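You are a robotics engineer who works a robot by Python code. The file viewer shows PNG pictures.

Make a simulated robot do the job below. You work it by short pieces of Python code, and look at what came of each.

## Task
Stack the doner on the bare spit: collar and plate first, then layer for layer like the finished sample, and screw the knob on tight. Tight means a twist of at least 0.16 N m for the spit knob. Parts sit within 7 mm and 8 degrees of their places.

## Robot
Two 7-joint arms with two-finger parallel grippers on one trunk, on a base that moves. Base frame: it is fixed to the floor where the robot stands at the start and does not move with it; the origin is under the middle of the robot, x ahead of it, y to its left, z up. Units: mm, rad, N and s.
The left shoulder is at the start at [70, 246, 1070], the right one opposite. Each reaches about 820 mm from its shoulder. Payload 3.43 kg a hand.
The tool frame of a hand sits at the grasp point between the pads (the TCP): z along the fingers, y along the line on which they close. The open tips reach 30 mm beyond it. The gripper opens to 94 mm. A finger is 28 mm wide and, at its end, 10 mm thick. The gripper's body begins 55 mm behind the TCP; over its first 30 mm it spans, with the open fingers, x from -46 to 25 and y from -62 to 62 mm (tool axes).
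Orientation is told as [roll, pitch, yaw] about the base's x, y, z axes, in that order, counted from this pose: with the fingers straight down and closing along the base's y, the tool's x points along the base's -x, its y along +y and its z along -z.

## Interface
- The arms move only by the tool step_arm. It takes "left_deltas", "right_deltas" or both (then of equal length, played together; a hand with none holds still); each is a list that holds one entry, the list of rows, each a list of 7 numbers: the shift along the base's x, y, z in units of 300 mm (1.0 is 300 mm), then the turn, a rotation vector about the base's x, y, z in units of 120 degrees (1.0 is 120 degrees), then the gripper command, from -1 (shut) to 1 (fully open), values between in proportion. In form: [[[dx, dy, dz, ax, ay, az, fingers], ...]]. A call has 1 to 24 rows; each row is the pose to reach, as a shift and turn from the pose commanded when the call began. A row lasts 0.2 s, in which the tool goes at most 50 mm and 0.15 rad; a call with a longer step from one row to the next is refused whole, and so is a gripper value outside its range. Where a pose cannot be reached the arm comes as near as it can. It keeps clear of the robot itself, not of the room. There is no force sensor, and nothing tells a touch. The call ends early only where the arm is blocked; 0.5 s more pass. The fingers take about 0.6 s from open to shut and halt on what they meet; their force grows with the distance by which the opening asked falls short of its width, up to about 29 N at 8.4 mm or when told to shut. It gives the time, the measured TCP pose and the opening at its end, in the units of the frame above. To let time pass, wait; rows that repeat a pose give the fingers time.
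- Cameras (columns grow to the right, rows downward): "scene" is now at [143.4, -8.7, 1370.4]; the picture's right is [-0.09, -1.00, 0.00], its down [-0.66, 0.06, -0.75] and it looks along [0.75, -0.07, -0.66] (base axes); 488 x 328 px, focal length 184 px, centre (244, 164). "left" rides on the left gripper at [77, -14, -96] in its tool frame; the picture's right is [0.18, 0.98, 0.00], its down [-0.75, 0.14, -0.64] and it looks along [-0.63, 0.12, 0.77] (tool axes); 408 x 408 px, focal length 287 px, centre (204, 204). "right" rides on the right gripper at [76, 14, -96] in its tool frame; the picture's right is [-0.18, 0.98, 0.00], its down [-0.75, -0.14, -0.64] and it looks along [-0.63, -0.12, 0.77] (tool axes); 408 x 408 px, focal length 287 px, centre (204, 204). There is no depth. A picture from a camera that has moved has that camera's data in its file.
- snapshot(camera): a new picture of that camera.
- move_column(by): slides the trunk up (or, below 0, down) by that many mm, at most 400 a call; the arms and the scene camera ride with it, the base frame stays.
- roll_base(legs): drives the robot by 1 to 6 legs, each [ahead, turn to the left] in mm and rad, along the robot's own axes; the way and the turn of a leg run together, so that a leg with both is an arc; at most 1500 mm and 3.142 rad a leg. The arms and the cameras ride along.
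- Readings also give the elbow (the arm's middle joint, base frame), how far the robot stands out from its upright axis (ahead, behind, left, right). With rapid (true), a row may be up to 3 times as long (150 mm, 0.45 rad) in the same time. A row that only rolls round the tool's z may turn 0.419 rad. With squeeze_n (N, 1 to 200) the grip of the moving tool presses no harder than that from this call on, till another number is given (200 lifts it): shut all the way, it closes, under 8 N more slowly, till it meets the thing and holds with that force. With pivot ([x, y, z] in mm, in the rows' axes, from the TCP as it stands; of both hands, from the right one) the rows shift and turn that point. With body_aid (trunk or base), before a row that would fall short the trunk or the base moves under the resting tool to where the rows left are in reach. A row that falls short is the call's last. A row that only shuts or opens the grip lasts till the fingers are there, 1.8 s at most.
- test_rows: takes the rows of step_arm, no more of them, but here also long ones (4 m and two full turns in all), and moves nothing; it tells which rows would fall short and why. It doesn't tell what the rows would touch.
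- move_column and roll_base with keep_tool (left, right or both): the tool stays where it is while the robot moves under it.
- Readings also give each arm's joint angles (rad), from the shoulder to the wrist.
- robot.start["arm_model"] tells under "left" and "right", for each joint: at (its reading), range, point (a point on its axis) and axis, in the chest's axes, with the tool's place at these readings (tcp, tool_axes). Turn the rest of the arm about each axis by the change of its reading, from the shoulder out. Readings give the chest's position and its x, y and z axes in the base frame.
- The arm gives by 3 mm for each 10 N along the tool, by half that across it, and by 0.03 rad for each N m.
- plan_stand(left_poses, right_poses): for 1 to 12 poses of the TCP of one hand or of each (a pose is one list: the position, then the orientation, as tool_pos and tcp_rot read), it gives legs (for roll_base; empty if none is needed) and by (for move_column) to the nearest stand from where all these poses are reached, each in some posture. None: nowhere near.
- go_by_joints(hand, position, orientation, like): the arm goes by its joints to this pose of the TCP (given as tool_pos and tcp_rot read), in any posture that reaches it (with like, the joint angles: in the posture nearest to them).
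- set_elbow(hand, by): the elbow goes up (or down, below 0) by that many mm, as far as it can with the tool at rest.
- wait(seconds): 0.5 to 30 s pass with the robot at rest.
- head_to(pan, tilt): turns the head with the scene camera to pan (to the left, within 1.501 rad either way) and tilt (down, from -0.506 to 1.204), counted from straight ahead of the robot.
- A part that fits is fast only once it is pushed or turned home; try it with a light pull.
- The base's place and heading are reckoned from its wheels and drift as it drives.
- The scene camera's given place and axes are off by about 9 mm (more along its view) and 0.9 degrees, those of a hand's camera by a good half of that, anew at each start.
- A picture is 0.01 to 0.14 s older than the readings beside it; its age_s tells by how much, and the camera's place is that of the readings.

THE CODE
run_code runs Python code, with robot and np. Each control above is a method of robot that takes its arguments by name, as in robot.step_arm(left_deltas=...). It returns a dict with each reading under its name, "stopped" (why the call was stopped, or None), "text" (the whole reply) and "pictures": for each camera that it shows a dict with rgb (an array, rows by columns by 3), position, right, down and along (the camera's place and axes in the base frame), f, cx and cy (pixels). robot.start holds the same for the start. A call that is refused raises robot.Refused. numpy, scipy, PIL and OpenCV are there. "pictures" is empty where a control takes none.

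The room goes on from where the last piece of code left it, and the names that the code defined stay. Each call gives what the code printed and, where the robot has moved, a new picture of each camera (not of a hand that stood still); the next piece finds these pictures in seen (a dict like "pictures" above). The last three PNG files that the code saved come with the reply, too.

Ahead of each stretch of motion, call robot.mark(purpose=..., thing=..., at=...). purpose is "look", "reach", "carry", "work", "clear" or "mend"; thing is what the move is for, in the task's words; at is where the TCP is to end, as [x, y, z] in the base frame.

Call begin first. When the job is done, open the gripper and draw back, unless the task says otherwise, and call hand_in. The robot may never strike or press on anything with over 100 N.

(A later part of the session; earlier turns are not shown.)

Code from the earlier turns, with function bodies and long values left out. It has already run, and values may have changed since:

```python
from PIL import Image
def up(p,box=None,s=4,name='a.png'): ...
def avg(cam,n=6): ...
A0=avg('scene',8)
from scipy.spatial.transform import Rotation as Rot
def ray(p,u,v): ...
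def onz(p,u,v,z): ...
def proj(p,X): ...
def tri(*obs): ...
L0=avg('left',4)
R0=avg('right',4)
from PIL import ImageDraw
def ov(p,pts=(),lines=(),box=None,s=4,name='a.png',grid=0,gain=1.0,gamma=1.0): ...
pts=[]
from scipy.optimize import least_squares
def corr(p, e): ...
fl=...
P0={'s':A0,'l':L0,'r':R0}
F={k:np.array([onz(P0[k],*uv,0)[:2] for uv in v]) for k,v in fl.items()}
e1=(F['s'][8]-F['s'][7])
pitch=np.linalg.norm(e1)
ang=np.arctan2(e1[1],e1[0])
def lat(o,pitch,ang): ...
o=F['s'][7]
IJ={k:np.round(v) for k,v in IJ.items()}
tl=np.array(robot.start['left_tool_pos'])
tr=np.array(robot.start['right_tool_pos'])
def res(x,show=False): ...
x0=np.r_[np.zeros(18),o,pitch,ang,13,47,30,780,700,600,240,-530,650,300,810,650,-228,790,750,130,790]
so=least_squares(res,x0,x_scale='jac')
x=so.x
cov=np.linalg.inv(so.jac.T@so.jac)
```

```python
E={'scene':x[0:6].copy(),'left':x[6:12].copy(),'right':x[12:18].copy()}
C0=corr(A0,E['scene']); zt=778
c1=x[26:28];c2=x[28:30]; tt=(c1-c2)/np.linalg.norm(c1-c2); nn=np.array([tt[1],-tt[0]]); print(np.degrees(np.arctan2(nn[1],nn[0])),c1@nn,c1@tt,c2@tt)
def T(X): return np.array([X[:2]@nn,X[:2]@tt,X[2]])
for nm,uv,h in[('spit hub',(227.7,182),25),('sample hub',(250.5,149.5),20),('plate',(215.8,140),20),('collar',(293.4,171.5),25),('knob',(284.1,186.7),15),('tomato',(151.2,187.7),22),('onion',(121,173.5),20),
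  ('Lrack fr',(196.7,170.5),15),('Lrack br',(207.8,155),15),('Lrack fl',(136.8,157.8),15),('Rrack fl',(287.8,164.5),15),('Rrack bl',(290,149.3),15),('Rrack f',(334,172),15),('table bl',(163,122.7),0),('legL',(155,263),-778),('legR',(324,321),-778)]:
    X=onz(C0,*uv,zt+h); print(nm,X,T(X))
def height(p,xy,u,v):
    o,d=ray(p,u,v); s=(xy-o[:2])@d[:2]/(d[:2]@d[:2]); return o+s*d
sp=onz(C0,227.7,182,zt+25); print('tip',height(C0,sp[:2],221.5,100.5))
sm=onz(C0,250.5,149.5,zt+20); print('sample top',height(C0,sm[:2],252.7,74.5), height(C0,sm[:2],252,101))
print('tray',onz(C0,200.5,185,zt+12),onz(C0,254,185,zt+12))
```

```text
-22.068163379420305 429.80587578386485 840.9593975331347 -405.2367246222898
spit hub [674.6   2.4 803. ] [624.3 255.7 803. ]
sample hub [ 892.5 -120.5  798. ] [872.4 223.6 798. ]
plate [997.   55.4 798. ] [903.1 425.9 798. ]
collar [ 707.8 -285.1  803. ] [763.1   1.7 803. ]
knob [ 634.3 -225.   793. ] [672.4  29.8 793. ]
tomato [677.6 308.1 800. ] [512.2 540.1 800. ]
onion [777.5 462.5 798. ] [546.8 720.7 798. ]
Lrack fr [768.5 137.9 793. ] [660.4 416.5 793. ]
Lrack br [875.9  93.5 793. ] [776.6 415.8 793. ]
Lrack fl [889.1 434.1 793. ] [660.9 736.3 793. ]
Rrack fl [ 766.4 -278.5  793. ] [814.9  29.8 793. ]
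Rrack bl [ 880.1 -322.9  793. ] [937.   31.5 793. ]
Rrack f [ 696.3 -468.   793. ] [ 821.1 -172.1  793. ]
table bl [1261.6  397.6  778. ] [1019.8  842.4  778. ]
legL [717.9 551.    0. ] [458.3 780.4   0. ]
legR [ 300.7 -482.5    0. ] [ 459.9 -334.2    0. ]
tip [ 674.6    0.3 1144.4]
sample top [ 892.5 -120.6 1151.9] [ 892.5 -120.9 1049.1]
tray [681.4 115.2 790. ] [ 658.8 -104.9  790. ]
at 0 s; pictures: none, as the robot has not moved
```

```python
LOG=[]
def show(r):
    print('stopped:',r['stopped'],'t',r.get('time_s'))
    for k in('left_tool_pos','left_tcp_rot','left_opening','left_joint angles','right_tool_pos','right_tcp_rot','right_opening','right_joint angles','robot x, y, heading','chest position','head pan, tilt'):
        if k in r: print(' ',k,r[k])
robot.mark(purpose='reach',thing='spit',at=[477,198,1183])
r=robot.move_column(by=80); show(r)
A1=avg('scene',4);L1=avg('left',3);R1=avg('right',3); S1=r
robot.mark(purpose='look',thing='table edge',at=[477,198,1183])
r=robot.head_to(pan=0.0,tilt=1.0); show(r)
A2=avg('scene',4)
ov(A2,s=3,name='a.png')
```

```text
stopped: None t 1.6
  left_tool_pos [476.9, 198.8, 1183.6]
  left_tcp_rot [0.0, 0.001, 0.0]
  left_opening 94.0
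  left_joint angles [2.827, 0.415, 0.511, 1.66, 0.002, -1.695, 1.025]
  right_tool_pos [299.1, -199.0, 1181.9]
  right_tcp_rot [0.002, -0.001, -0.001]
  right_opening 93.9
  right_joint angles [2.71, 1.075, 1.187, 2.26, 1.607, 2.176, -2.751]
  robot x, y, heading [0.5, -3.4, 0.0]
  chest position [-0.3, 0.0, 1150.3]
  head pan, tilt [-0.093, 0.723]
stopped: None t 2.8
  left_tool_pos [478.0, 198.6, 1183.4]
  left_tcp_rot [0.0, 0.001, 0.0]
  left_opening 94.0
  left_joint angles [2.829, 0.414, 0.511, 1.658, 0.002, -1.696, 1.026]
  right_tool_pos [298.7, -199.2, 1182.6]
  right_tcp_rot [0.002, -0.001, -0.001]
  right_opening 93.9
  right_joint angles [2.71, 1.075, 1.187, 2.26, 1.607, 2.178, -2.751]
  robot x, y, heading [0.5, -3.4, 0.0]
  chest position [-0.5, 0.0, 1150.3]
  head pan, tilt [0.002, 1.0]
at 3 s; pictures: scene, right, left, a.png
```

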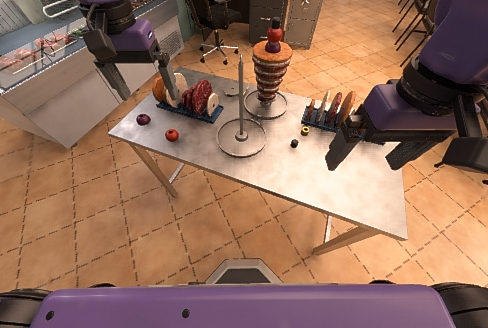

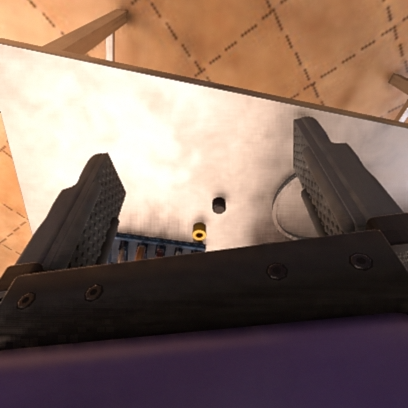

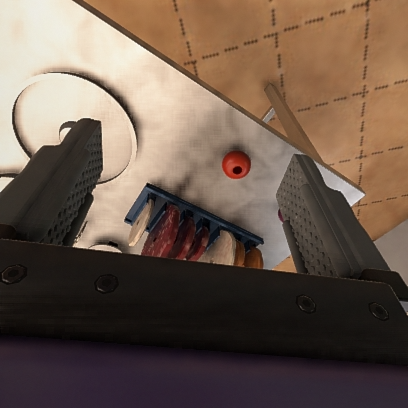

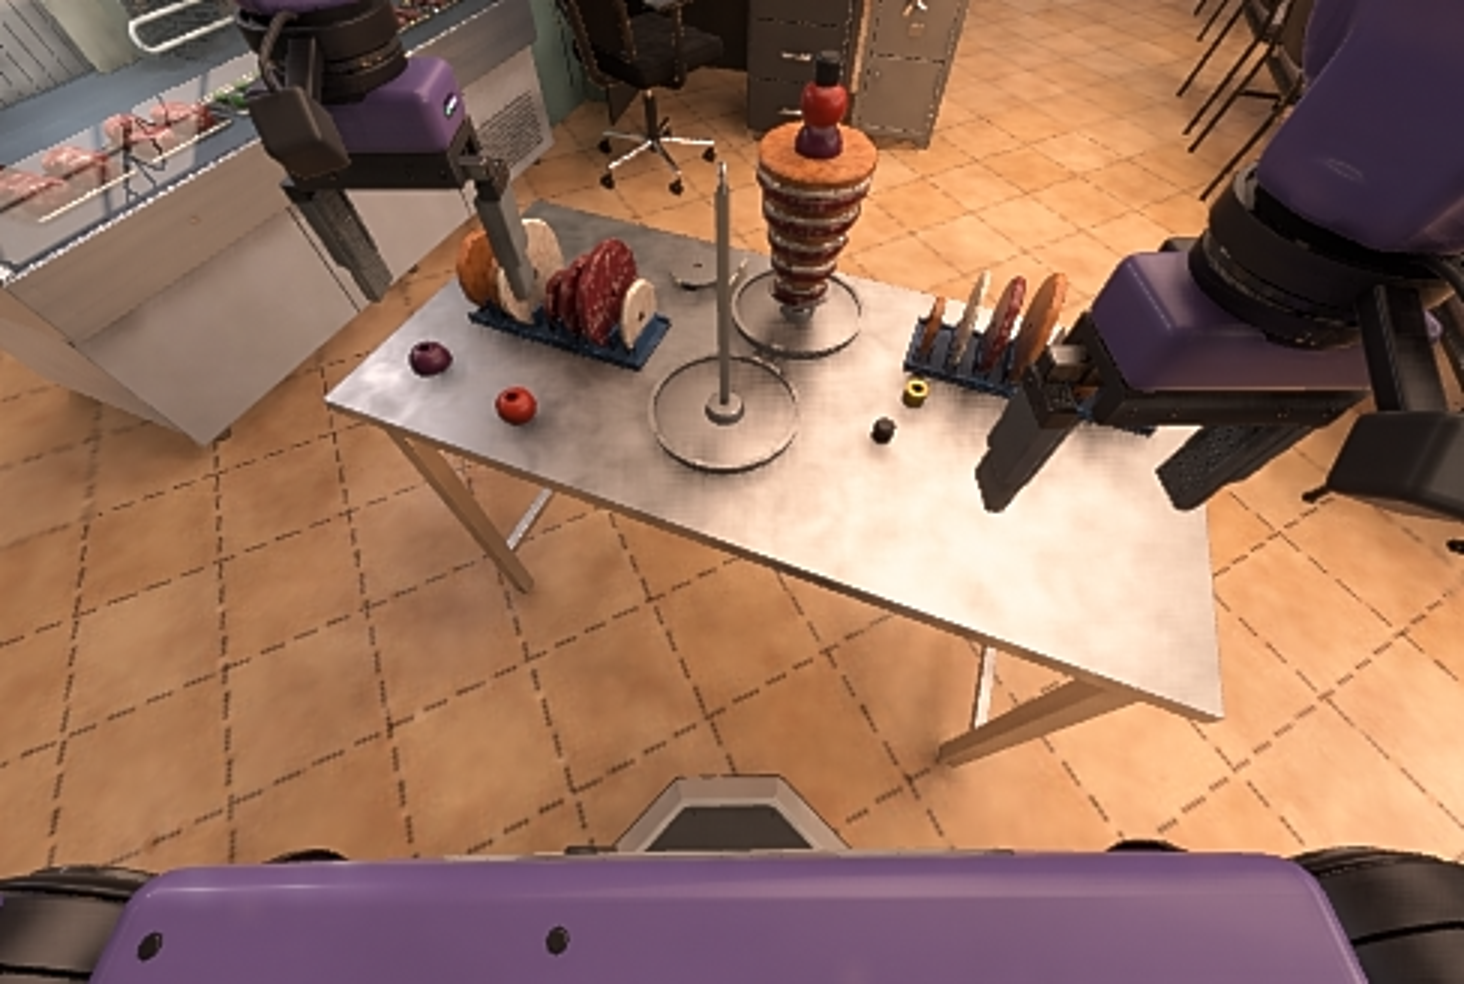

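```python
print({k:v for k,v in A2.items() if k!='rgb'})
goal=180*nn+225*tt; hd=np.arctan2(nn[1],nn[0]); d=goal-np.array([0.5,-3.4]); a=np.arctan2(d[1],d[0]); print(goal,a,hd)
robot.mark(purpose='reach',thing='spit',at=[float(v) for v in np.r_[goal+298*nn-198*tt,1183]])
r=robot.roll_base(legs=[[0,float(a)],[float(np.linalg.norm(d)),0],[0,float(hd-a)]]); show(r)
r=robot.head_to(pan=0.0,tilt=0.85); show(r); S3=r
A3=avg('scene',6);L3=avg('left',3);R3=avg('right',3)
ov(A3,s=3,name='a.png')
```

```text
{'position': array([ 126.8,   -0. , 1427. ]), 'right': array([ 0., -1., -0.]), 'down': array([-0.8, -0. , -0.5]), 'along': array([ 0.5,  0. , -0.8]), 'f': 183.5, 'cx': 244.0, 'cy': 164.0, 'age_s': 0.018}
[251.3 140.9] 0.5219871280262585 -0.385162110838923
stopped: None t 8.8
  left_tool_pos [766.4, 164.1, 1181.7]
  left_tcp_rot [0.0, 0.001, -0.349]
  left_opening 94.0
  left_joint angles [2.831, 0.414, 0.51, 1.662, 0.002, -1.693, 1.025]
  right_tool_pos [463.3, -148.8, 1182.3]
  right_tcp_rot [0.0, 0.0, -0.35]
  right_opening 93.9
  right_joint angles [2.71, 1.075, 1.187, 2.26, 1.607, 2.175, -2.751]
  robot x, y, heading [251.4, 140.2, -0.352]
  chest position [250.0, 138.7, 1150.1]
  head pan, tilt [0.002, 1.0]
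stopped: None t 9.8
  left_tool_pos [766.1, 164.4, 1181.7]
  left_tcp_rot [0.0, 0.001, -0.349]
  left_opening 94.0
  left_joint angles [2.831, 0.415, 0.51, 1.662, 0.002, -1.693, 1.025]
  right_tool_pos [463.4, -148.9, 1182.2]
  right_tcp_rot [0.0, 0.0, -0.35]
  right_opening 93.9
  right_joint angles [2.709, 1.075, 1.187, 2.258, 1.607, 2.175, -2.751]
  robot x, y, heading [251.4, 140.2, -0.352]
  chest position [249.8, 138.4, 1150.1]
  head pan, tilt [0.002, 0.852]
at 10 s; pictures: scene, right, left, a.png
```

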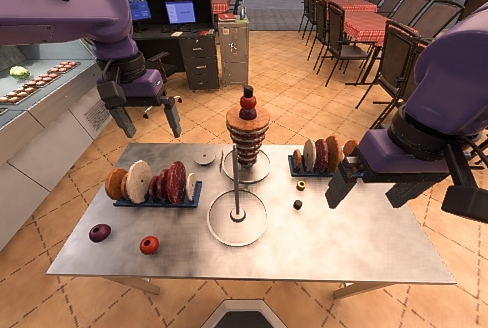

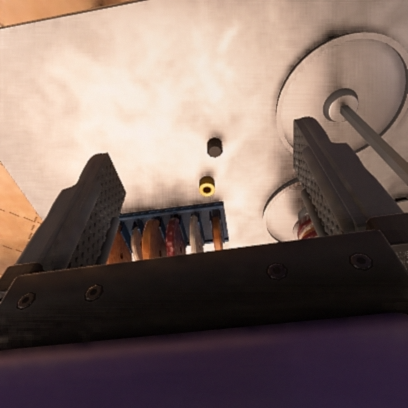

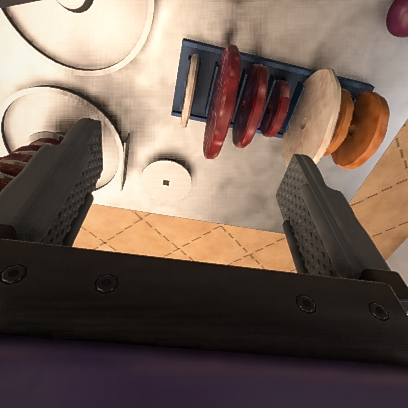

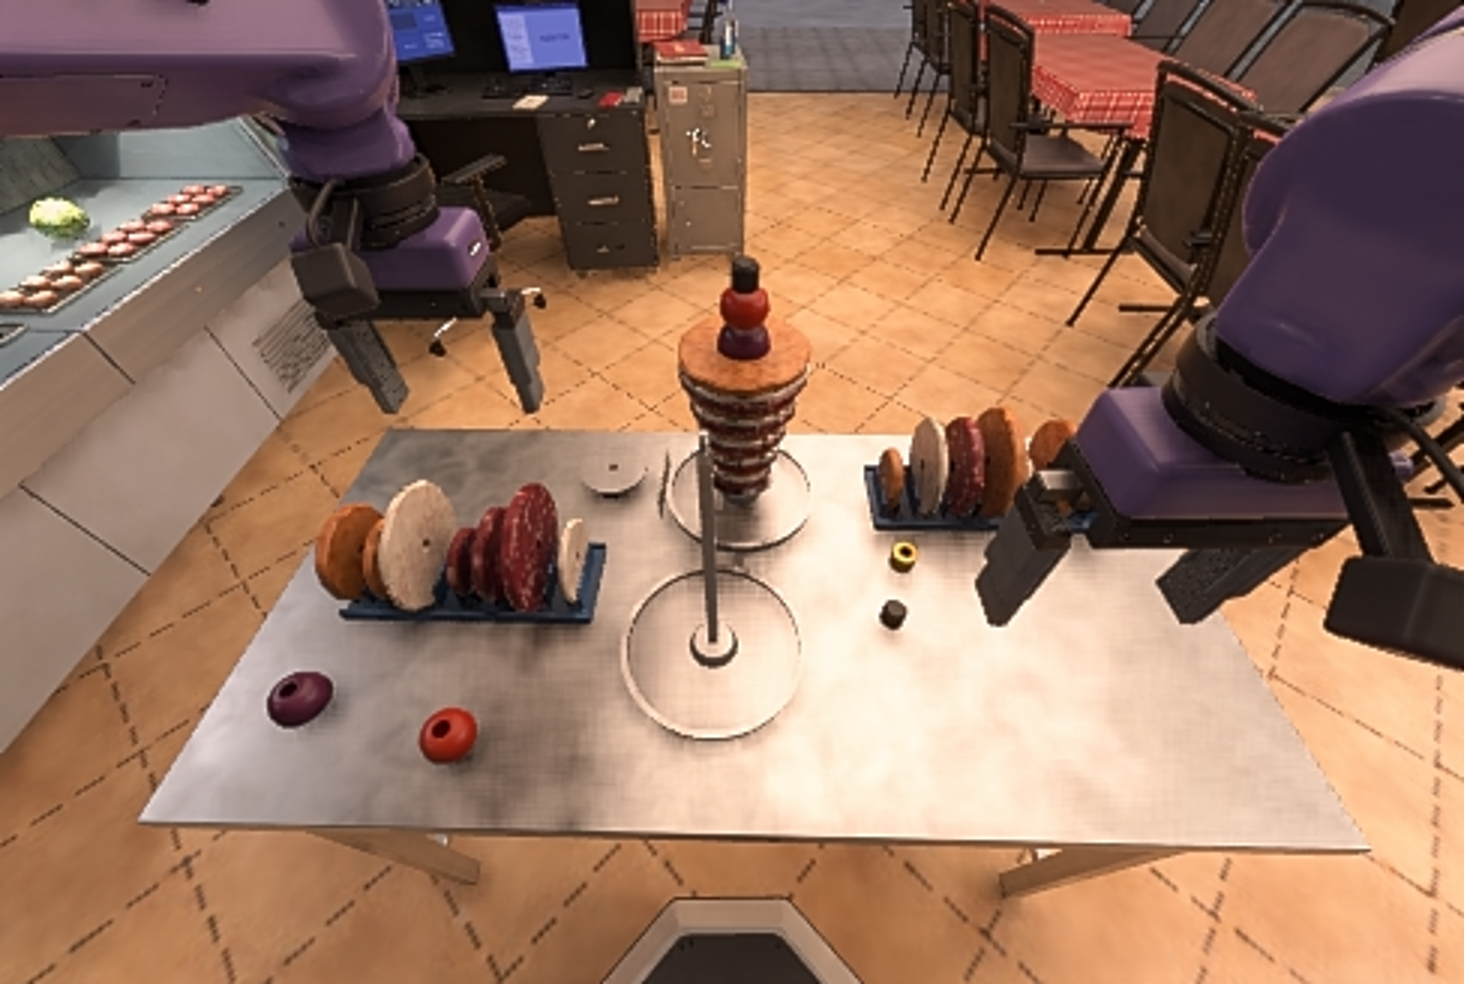

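```python
ov(L3,box=(0,0,408,240),s=3.6,name='a.png',grid=20)
ov(R3,box=(100,20,408,270),s=4.5,name='b.png',grid=20)
ov(A3,box=(180,75,320,255),s=7,name='c.png',grid=10)
```

```text
at 10 s; pictures: a.png, b.png, c.png
```

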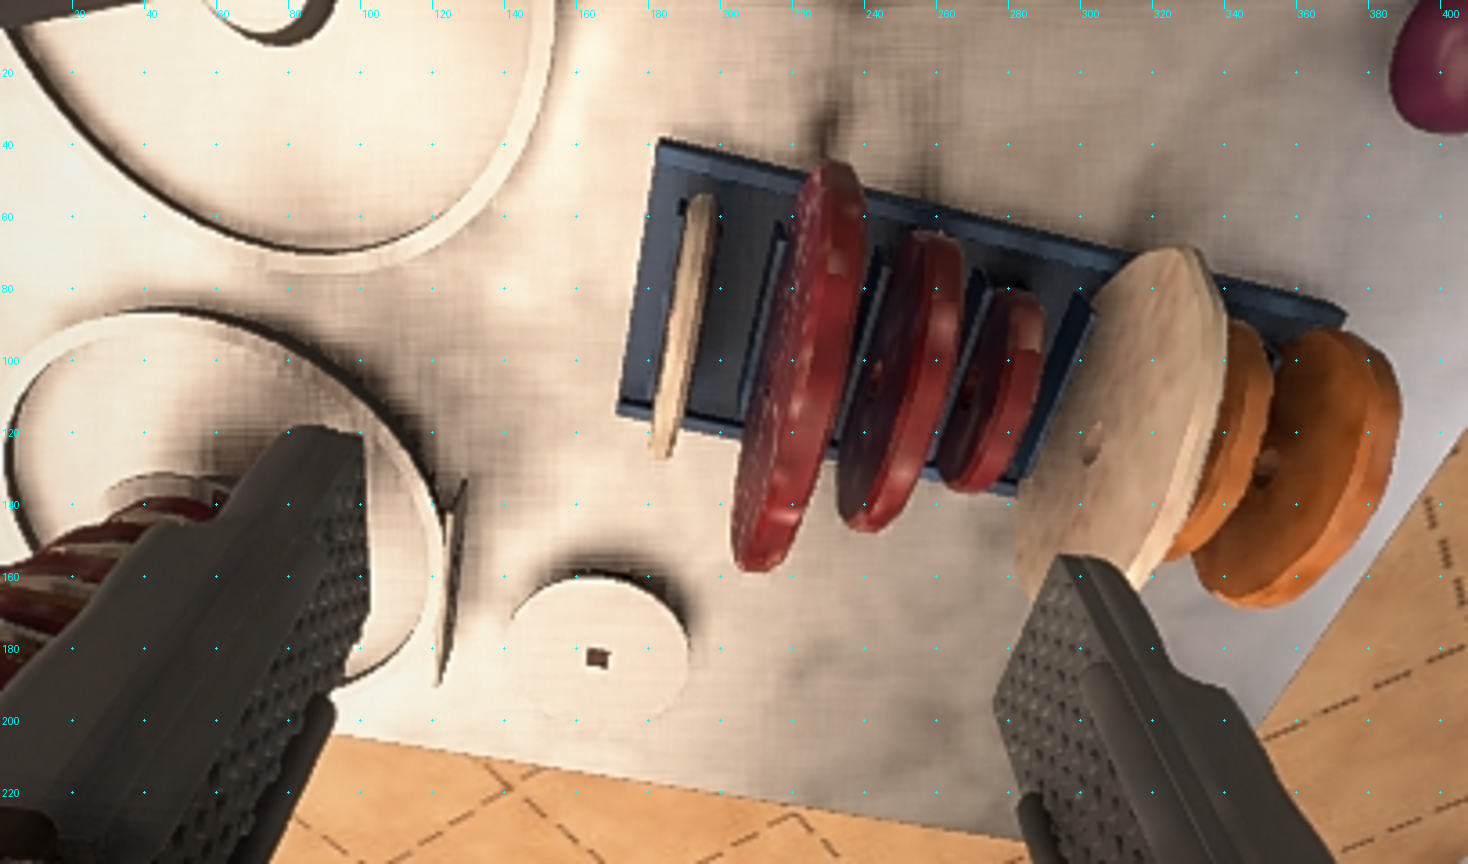

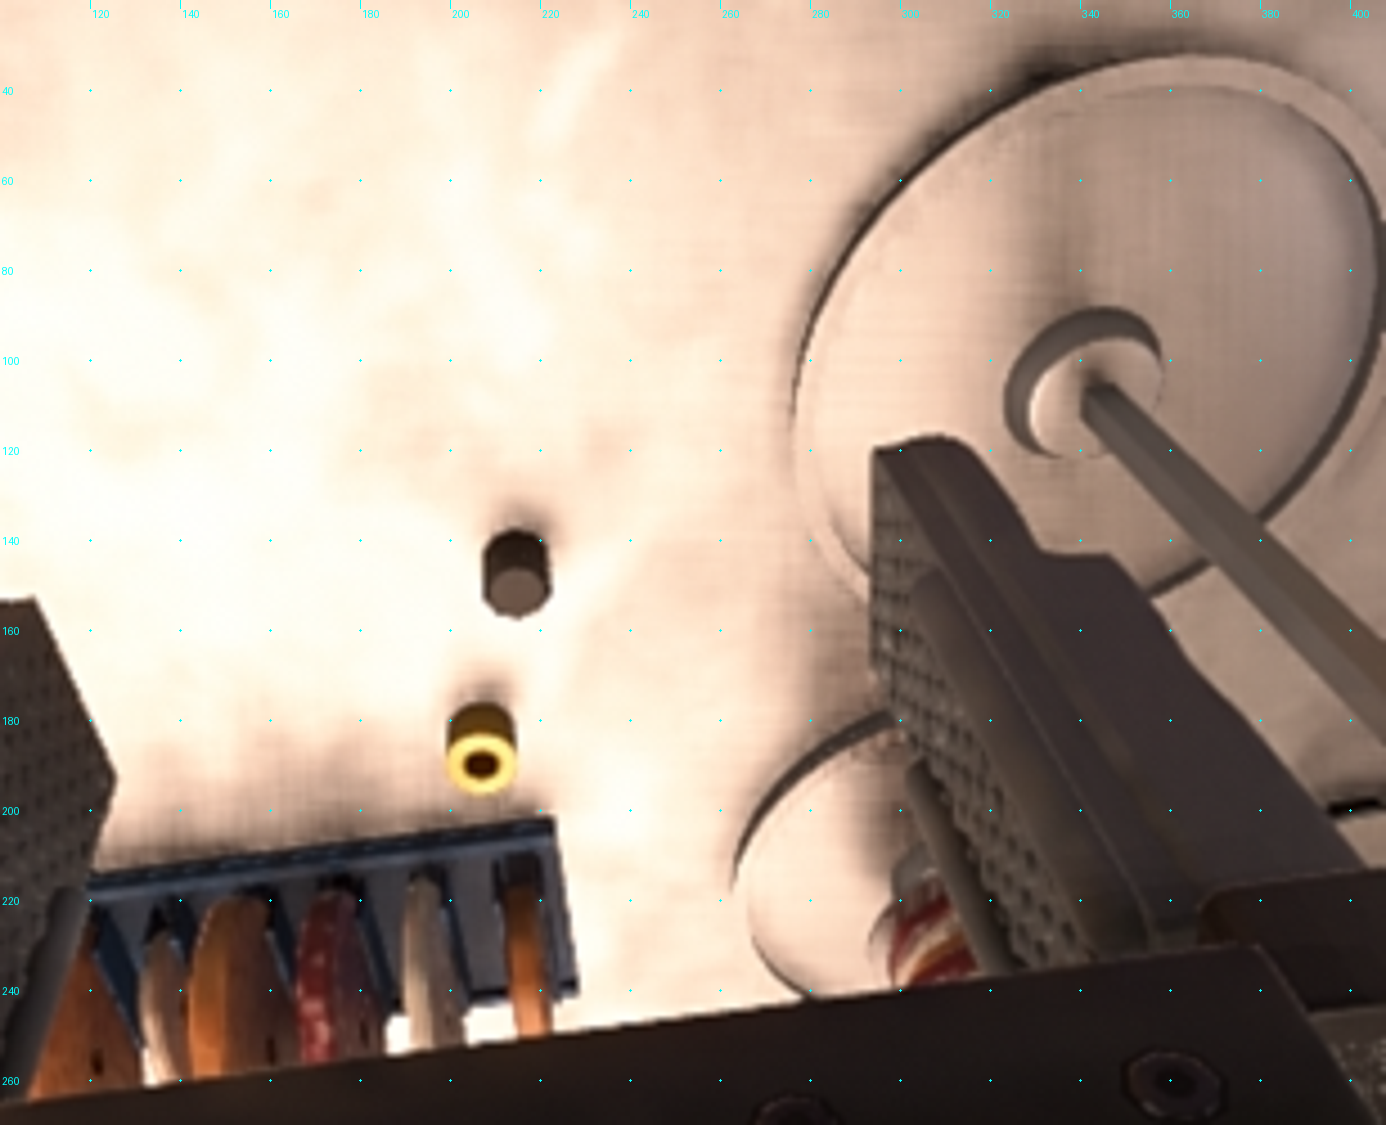

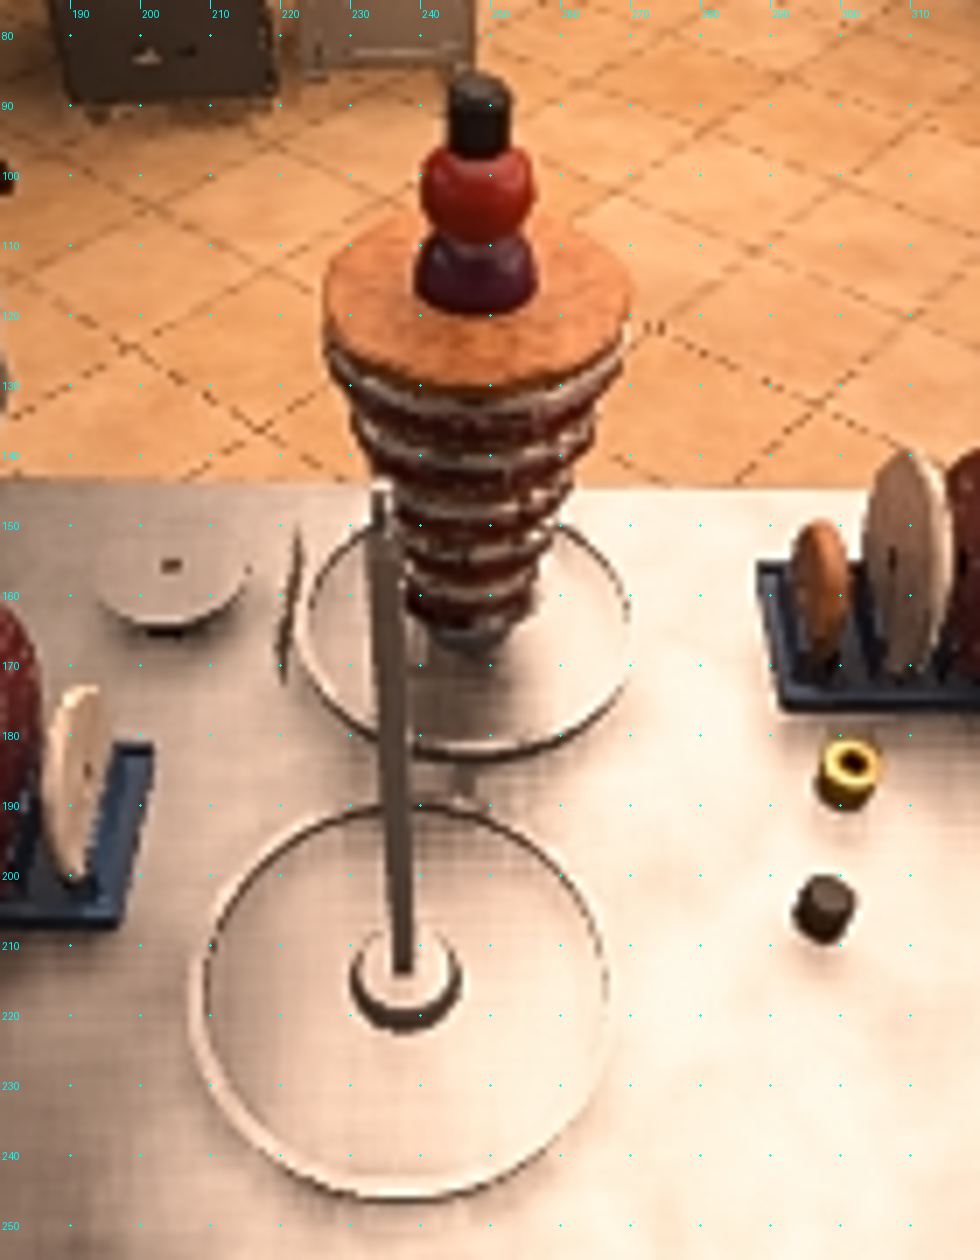

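```python
ov(A3,box=(35,130,215,290),s=7,name='a.png',grid=10)
ov(A3,box=(280,125,470,295),s=7,name='b.png',grid=10)
ov(A1,box=(130,70,350,240),s=6.5,name='c.png',grid=10)
```

```text
at 10 s; pictures: a.png, b.png, c.png
```

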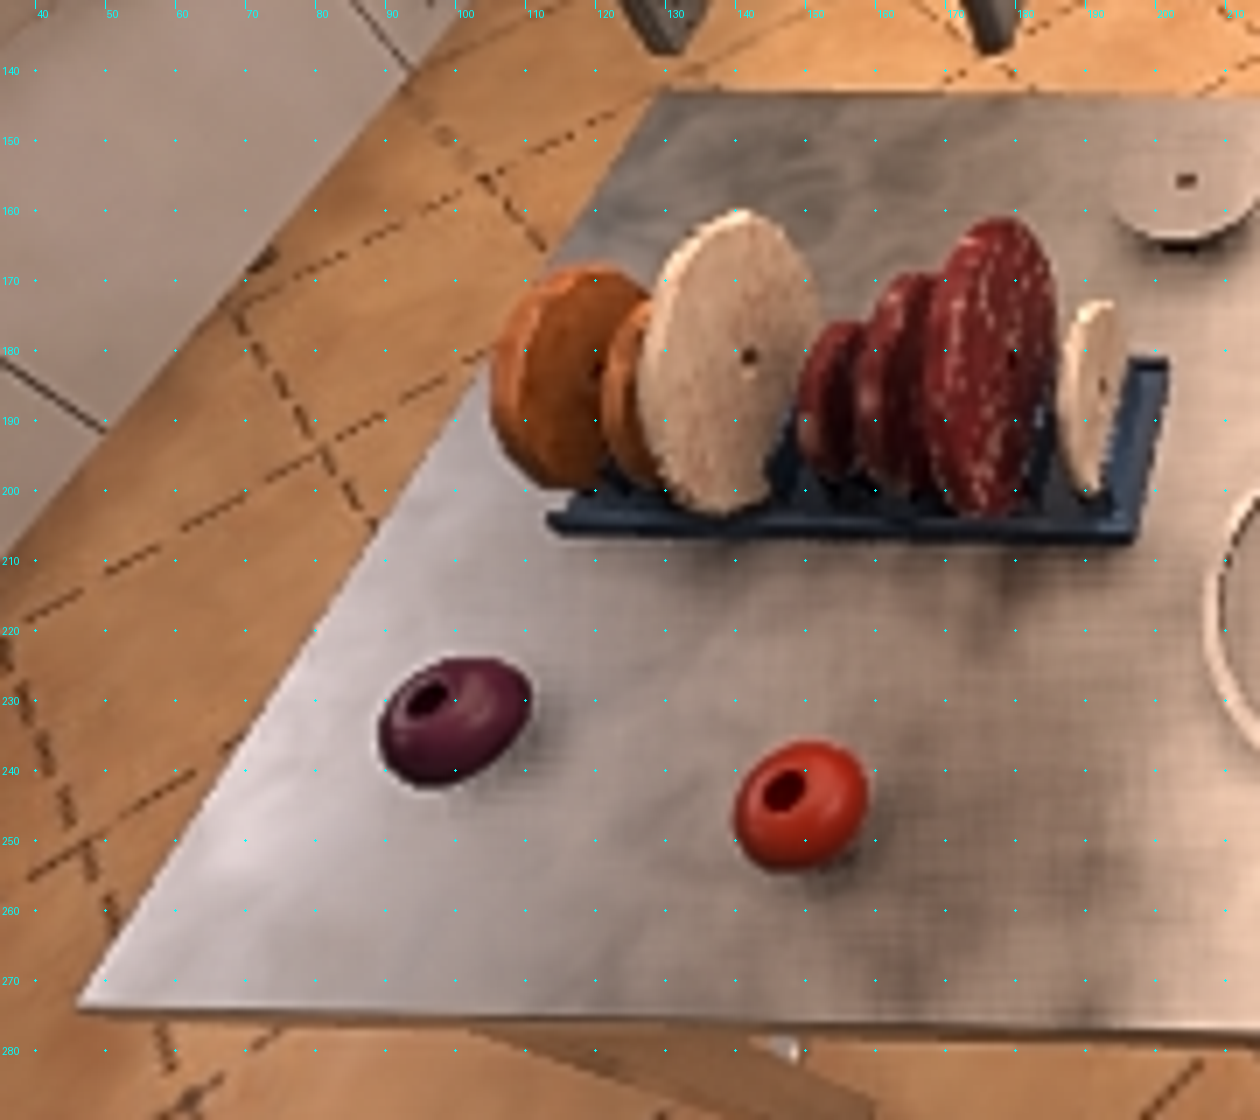

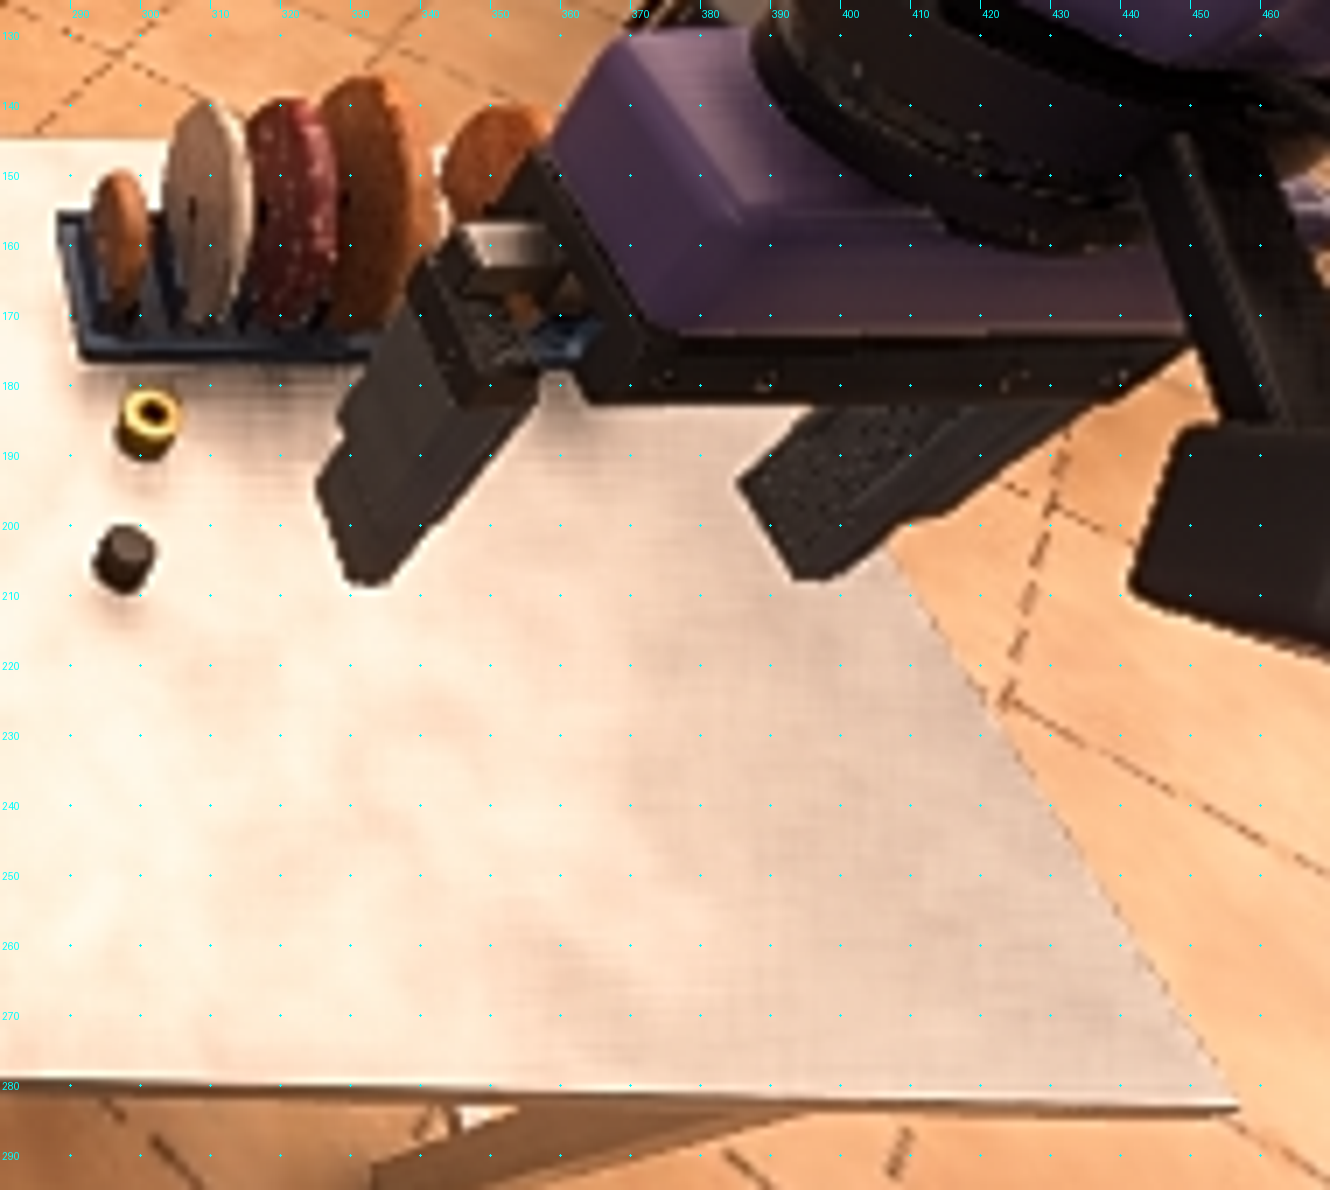

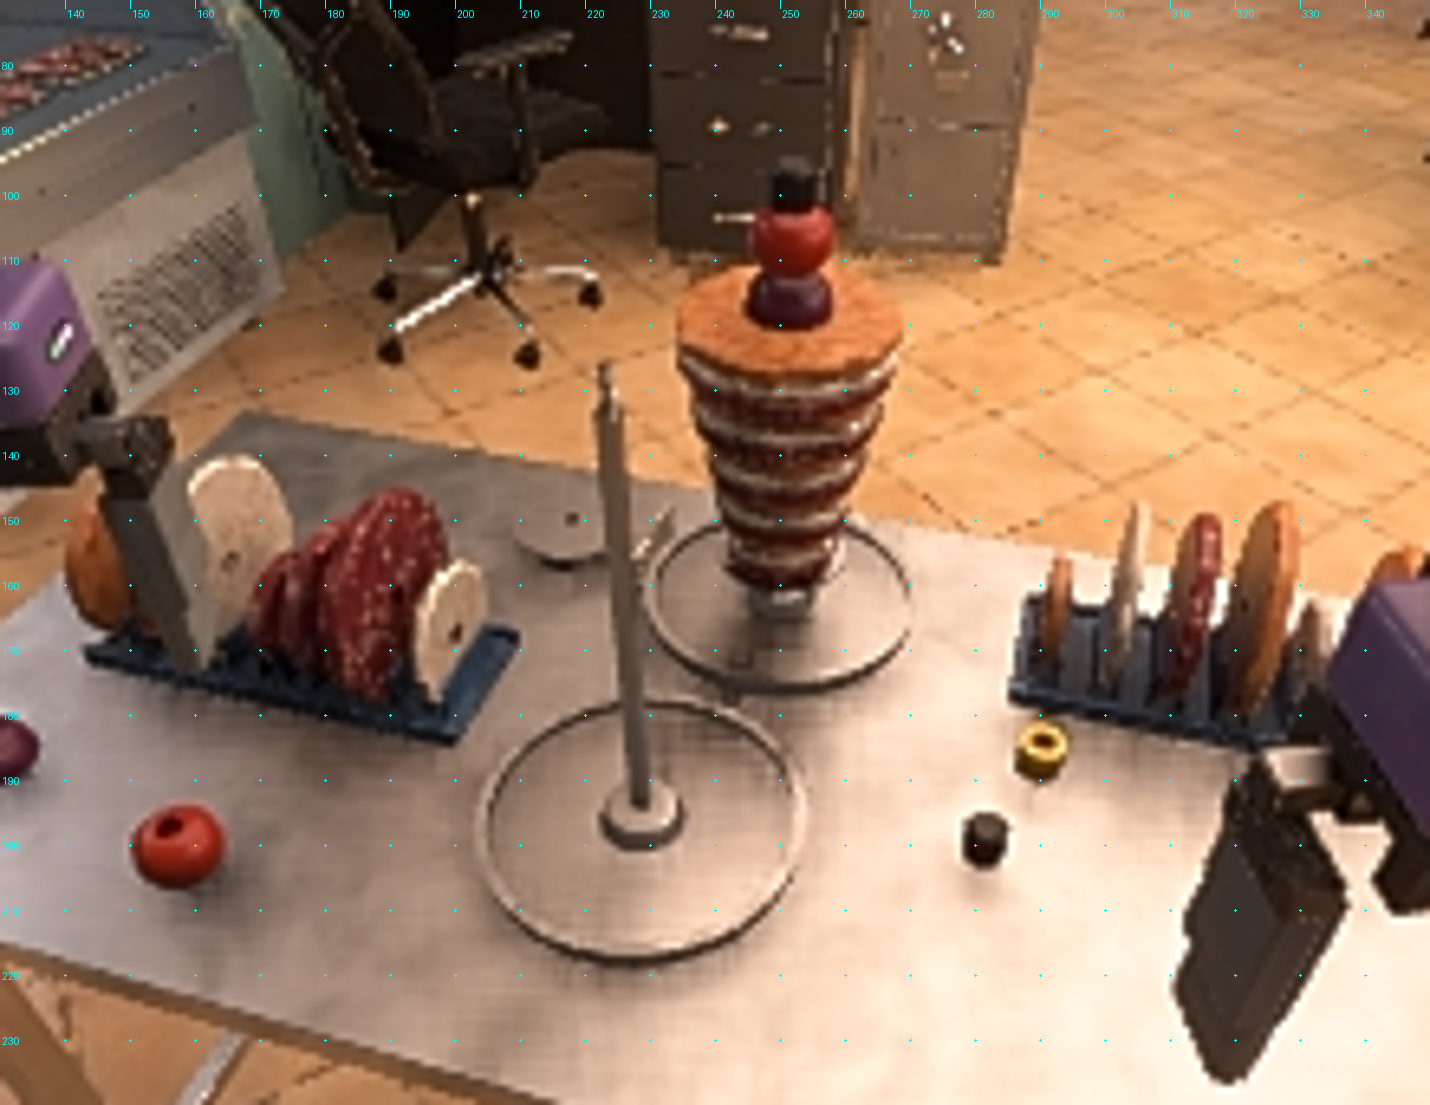

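```python
PSI=-0.37
RW=Rot.from_euler('z',PSI).as_matrix()   # W -> base
def toW(v): return np.asarray(v,float)@RW
def toB(v): return np.asarray(v,float)@RW.T
R0T=np.diag([-1.,1.,-1.])
def toolW(r,h):
    return toW(r[h+'_tool_pos']), RW.T@Rot.from_euler('xyz',r[h+'_tcp_rot']).as_matrix()@R0T
def picW(p):
    q=dict(p)
    for k in('position','right','down','along'): q[k]=toW(p[k])
    return q
PICS={};OBS=[]
def addpic(n,p,cam,st,r):
    PICS[n]=dict(p=picW(p),cam=cam,st=st,tool={h:toolW(r,h) for h in('left','right')},op={h:r[h+'_opening'] for h in('left','right')})
for n,p,c,st,r in[('A0',A0,'scene',0,robot.start),('L0',L0,'left',0,robot.start),('R0',R0,'right',0,robot.start),('A1',A1,'scene',0,S1),('L1',L1,'left',0,S1),('R1',R1,'right',0,S1),('A3',A3,'scene',1,S3),('L3',L3,'left',1,S3),('R3',R3,'right',1,S3)]: addpic(n,p,c,st,r)
def ob(pic,sig=0.6,**kw):
    for k,uv in kw.items():
        OBS[:]=[o for o in OBS if not(o[0]==pic and o[1]==k)]
        OBS.append((pic,k,np.array(uv,float),sig))
def z(box,s): return lambda x,y:(box[0]+x/s,box[1]+y/s)
ob('A0',tfl=(77.7,190.5),tfr=(435.6,290.2),tbl=(163,122.7),tomh=(149.8,184.1),knobc=(284.1,186.7),colt=(293.6,171.5),ph=(216.5,138.2),tip=(221.3,100.6),lbr=(207.8,155),rbl=(290,149.3),onh=(118.6,169.8))
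ob('L0',tfl=(383,219),tomh=(241.8,196.3))
ob('R0',knobc=(220.7,230.5))
q=z((130,70),6.5); ob('A1',tbl=q(243,410),tomh=q(170,827),knobc=q(985,839),colt=q(1043,741),ph=q(572,519),tip=q(604,363),lbr=q(520,630),rbl=q(1024,592),foot=q(640,799),wh=q(231,560))
q=z((35,130),7); ob('A3',tfl=q(76,1006),tbl=q(658,91),tomh=q(784,791),onh=q(427,701),ph=q(1187,181),lbr=q(1169,358),wh=q(749,356))
q=z((280,125),7); ob('A3',tfr=q(1241,1104),colt=q(153,412),knobc=q(125,559),rbl=q(57,211),tip=(234.3,143.6),foot=(237.6,213.2))
ob('L3',ph=(166.1,182.8),lbr=(171.1,114.6),wh=(303.7,123))
ob('R3',colt=(207,189.8),knobc=(214.7,147.2),foot=(344,109),rbl=(228.7,240.7))
# fingertip corners: f_<hand>_<sx>_<sy>
ob('L0',1.5,f_l_m_m=(100.7,121),f_l_p_m=(102.5,166),f_l_m_p=(295.5,154),f_l_p_p=(276,198))
ob('R0',1.5,f_r_m_m=(107.5,152.7),f_r_p_m=(125.7,193.5),f_r_m_p=(293.7,119.5),f_r_p_p=(293.5,167.5))
ob('A0',1.0,f_l_m_p=(111.5,176.2),f_l_p_p=(116.3,168.5),f_r_m_m=(377,229.5),f_r_p_m=(367.8,216.3),f_l_m_m=(157.3,172.5))
ob('A3',1.0,f_r_m_m=q(795,579),f_r_p_m=q(736,483))
for k,n in zip('slr',('A0','L0','R0')):
    for ij,uv in zip(IJ[k],fl[k]): OBS.append((n,'g_%d_%d'%tuple(ij),np.array(uv),0.6))
PAR=dict(scene=E['scene'],left=E['left'],right=E['right'],st0=np.zeros(3),fing=np.array([13.5,1.,30]),grid=np.r_[toW(np.r_[x[18:20],0])[:2],x[20],x[21]-PSI])
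EXTRA=[]
def camof(n,P=None):
    P=PAR if P is None else P
    d=PICS[n]; e=P[d['cam']]+P.get('d_'+n,0)
    c=corr(d['p'],e)
    return c
def ptof(pic,k,P):
    d=PICS[pic]
    if k.startswith('f_'):
        _,h,sx,sy=k.split('_'); h={'l':'left','r':'right'}[h]; t,R=d['tool'][h]; w,g,hh=P['fing']
        return t+R@np.array([-w if sx=='p' else w,(d['op'][h]/2+g)*(1 if sy=='p' else -1),hh])
    if k.startswith('g_'):
        ij=np.array([int(a) for a in k.split('_')[1:]]); g=P['grid']; return np.r_[g[:2]+ij@lat(0,g[2],g[3]),0]
    X=P[k]
    if d['st']==0:
        s=P['st0']; c,sn=np.cos(s[2]),np.sin(s[2]); X=np.array([c*X[0]-sn*X[1]+s[0],sn*X[0]+c*X[1]+s[1],X[2]])
    return X
def BA(verbose=True):
    for n in PICS: PAR.setdefault('d_'+n,np.zeros(6))
    for k in {o[1] for o in OBS}:
        if k[:2] not in('f_','g_') and k not in PAR:
            os_=[(camof(o[0]),*o[2]) for o in OBS if o[1]==k]
            PAR[k]=tri(*os_)[0] if len(os_)>1 else onz(*os_[0],800)
    keys=list(PAR); sz=np.cumsum([0]+[len(PAR[k]) for k in keys])
    un=lambda v:{k:v[sz[i]:sz[i+1]] for i,k in enumerate(keys)}
    def f(v):
        P=un(v); C={n:camof(n,P) for n in PICS}; r=[]
        for o in OBS: r.append((proj(C[o[0]],ptof(o[0],o[1],P))-o[2])/o[3])
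        for c in('scene','left','right'):
            r.append(P[c]/(np.r_[9,9,14,.016,.016,.016] if c=='scene' else np.r_[5,5,7,.009,.009,.009]))
        for n in PICS: r.append(P['d_'+n]/np.r_[.6,.6,.6,.0015,.0015,.0015])
        r.append(P['st0']/[20,20,.04]); r.append((P['fing']-[13.5,0.5,30])/1.5)
        for e in EXTRA: r.append(np.atleast_1d(e(P,C)).ravel())
        return np.concatenate(r)
    so=least_squares(f,np.concatenate([PAR[k] for k in keys]),x_scale='jac',loss='soft_l1',f_scale=2,max_nfev=25)
    PAR.update(un(so.x)); sd=un(np.sqrt(np.diag(np.linalg.pinv(so.jac.T@so.jac,rcond=1e-14))))
    if verbose:
        for k in keys:
            if not k.startswith('d_'): print(k,np.round(PAR[k],4 if k in('scene','left','right','st0') else 1).tolist(),'+-',np.round(sd[k],3 if k in('scene','left','right','st0') else 1).tolist())
        for i,o in enumerate(OBS):
            rr=so.fun[2*i:2*i+2]
            if np.abs(rr).max()>2: print('  big',o[0],o[1],rr*o[3])
    return so
EXTRA.append(lambda P,C:np.array([P['tfl'][2]-P['tfr'][2],P['tfl'][2]-P['tbl'][2]])/0.3)
EXTRA.append(lambda P,C:(P['tip'][:2]-P['foot'][:2])/0.7)
import time; t0=time.time(); so=BA(); print(time.time()-t0)
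```

```text
scene [0.7122, 5.1395, 16.7211, 0.0041, 0.0088, 0.0073] +- [1.529, 1.798, 1.704, 0.003, 0.003, 0.002]
left [2.0554, 0.6673, -0.4096, 0.0093, 0.007, 0.0031] +- [0.848, 1.257, 2.344, 0.004, 0.003, 0.003]
right [1.1259, 1.0955, -5.9345, -0.0013, 0.0027, 0.0021] +- [0.847, 1.256, 2.38, 0.004, 0.003, 0.003]
st0 [-3.3549, 6.126, -0.0096] +- [1.992, 2.395, 0.003]
fing [13.5, 1.1, 29.7] +- [0.4, 0.7, 1.4]
grid [321.5, 669.9, 339.7, -0.7] +- [3.9, 2.9, 0.6, 0.0]
rbl [936.1, 19.2, 798.0] +- [10.6, 2.4, 9.6]
ph [921.3, 413.6, 804.3] +- [5.0, 2.1, 6.0]
tip [633.1, 247.6, 1143.0] +- [3.1, 1.5, 2.9]
colt [763.5, -8.8, 807.9] +- [6.4, 2.2, 8.0]
tbl [1029.4, 825.8, 781.2] +- [9.6, 8.3, 6.6]
knobc [675.3, 20.3, 794.4] +- [3.2, 1.6, 4.9]
foot [633.0, 247.8, 807.1] +- [3.0, 1.6, 5.5]
tfr [429.2, -410.8, 781.2] +- [3.1, 6.1, 6.6]
tfl [438.4, 827.5, 781.2] +- [3.0, 7.4, 6.6]
lbr [781.2, 403.6, 796.2] +- [3.1, 1.7, 5.1]
wh [720.5, 601.3, 874.6] +- [3.3, 3.8, 6.7]
tomh [519.7, 530.4, 822.1] +- [3.7, 4.1, 6.9]
onh [561.4, 721.8, 812.9] +- [5.3, 9.5, 10.1]
  big L0 f_l_p_m [0.3 3.1]
  big L0 g_-1_0 [ 0.7 -1.5]
4.4874327182769775
at 10 s; pictures: none, as the robot has not moved
```

```python
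def circ(c,r,ax=2,n=48):
    a=np.linspace(0,2*np.pi,n+1); P=np.zeros((n+1,3)); i,j=[k for k in range(3) if k!=ax]
    P[:,i]=r*np.cos(a);P[:,j]=r*np.sin(a); return P+c
def tile(ims,name='a.png',cols=None):
    cols=cols or len(ims); rows=(len(ims)+cols-1)//cols
    w=max(i.width for i in ims);h=max(i.height for i in ims)
    T_=Image.new('RGB',(w*cols,h*rows))
    for k,i in enumerate(ims): T_.paste(i,((k%cols)*w,(k//cols)*h))
    T_.save(name)
def around(n,X,hw,s,**kw):
    c=camof(n) if isinstance(n,str) else n; u,v=proj(c,X); u=int(u);v=int(v)
    return ov(c,box=(u-hw,v-hw,u+hw,v+hw),s=s,name=None,**kw)
ph=PAR['ph']
tile([around('L3',ph+[0,-20,0],50,7,lines=[circ(ph,45)],gamma=2.0,grid=10),around('A3',ph+[0,-20,0],25,14,grid=10),around('A0',ph+[0,-20,0],25,14,grid=10),around('A1',ph+[0,-20,0],25,14,grid=10)],cols=2)
```

```text
at 10 s; pictures: a.png
```

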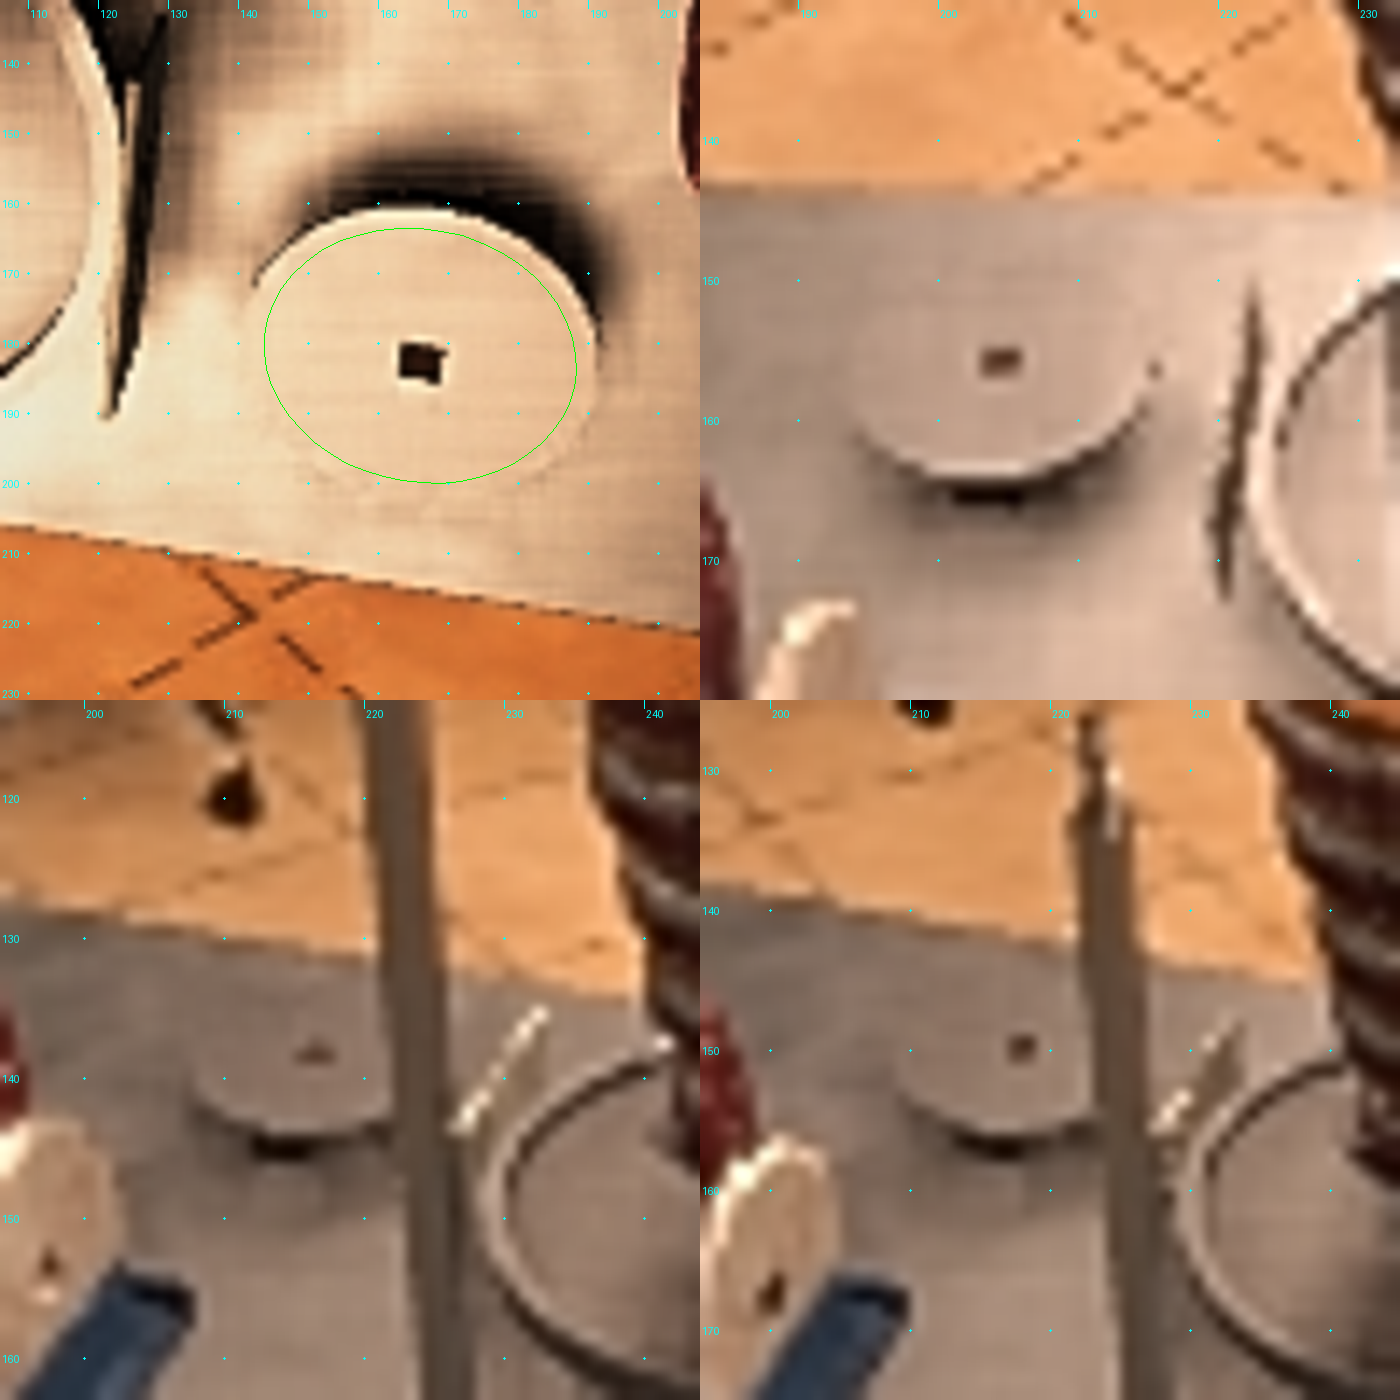

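```python
L3b=avg('left',10); A3b=avg('scene',12)
PICS['L3']['p']['rgb']=L3b['rgb']; PICS['A3']['p']['rgb']=A3b['rgb']
tile([around('L3',ph,35,10,gamma=0.8,grid=10),around('A3',ph,17,20,grid=10,gamma=0.8),around('A0',ph,17,20,grid=10,gamma=0.7),ov(picW(A2),box=(215,72,249,106),s=20,name=None,gamma=0.7)],cols=2)
for n,uvs in[('A3',[(203.5,163.9),(203.5,166.2),(220,172.5),(222.5,149.8)]),('L3',[(165,160.7),(165,158.5),(129,133),(121,190),(124,143)]),('A0',[(214,144),(214,146),(226.5,143.8),(233,135.3)])]:
    c=camof(n); print(n,c['position'],[(onz(c,*uv,804),onz(c,*uv,781)) for uv in uvs])
```

```text
A3 [ 326.1  222.9 1423. ] [(array([870.3, 410.3, 804. ]), array([890.5, 417.2, 781. ])), (array([856.6, 408.1, 804. ]), array([876.4, 415. , 781. ])), (array([821.7, 331.2, 804. ]), array([840.1, 335.2, 781. ])), (array([962.1, 332.9, 804. ]), array([985.7, 337. , 781. ]))]
L3 [ 577.5  415.3 1281.9] [(array([870.7, 404.9, 804. ]), array([884.8, 404.4, 781. ])), (array([865.9, 404.3, 804. ]), array([879.8, 403.8, 781. ])), (array([827.1, 334.8, 804. ]), array([839.1, 331. , 781. ])), (array([958.8, 324.5, 804. ]), array([977.1, 320.2, 781. ])), (array([848.9, 326.8, 804. ]), array([862. , 322.5, 781. ]))]
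A0 [ 145.8   45.6 1355.4] [(array([866.4, 403.6, 804. ]), array([896.5, 418.5, 781. ])), (array([849.8, 396.8, 804. ]), array([879.1, 411.4, 781. ])), (array([885.3, 341.3, 804. ]), array([916.1, 353.6, 781. ])), (array([972.5, 333.7, 804. ]), array([1007. ,  345.7,  781. ]))]
at 10 s; pictures: a.png
```

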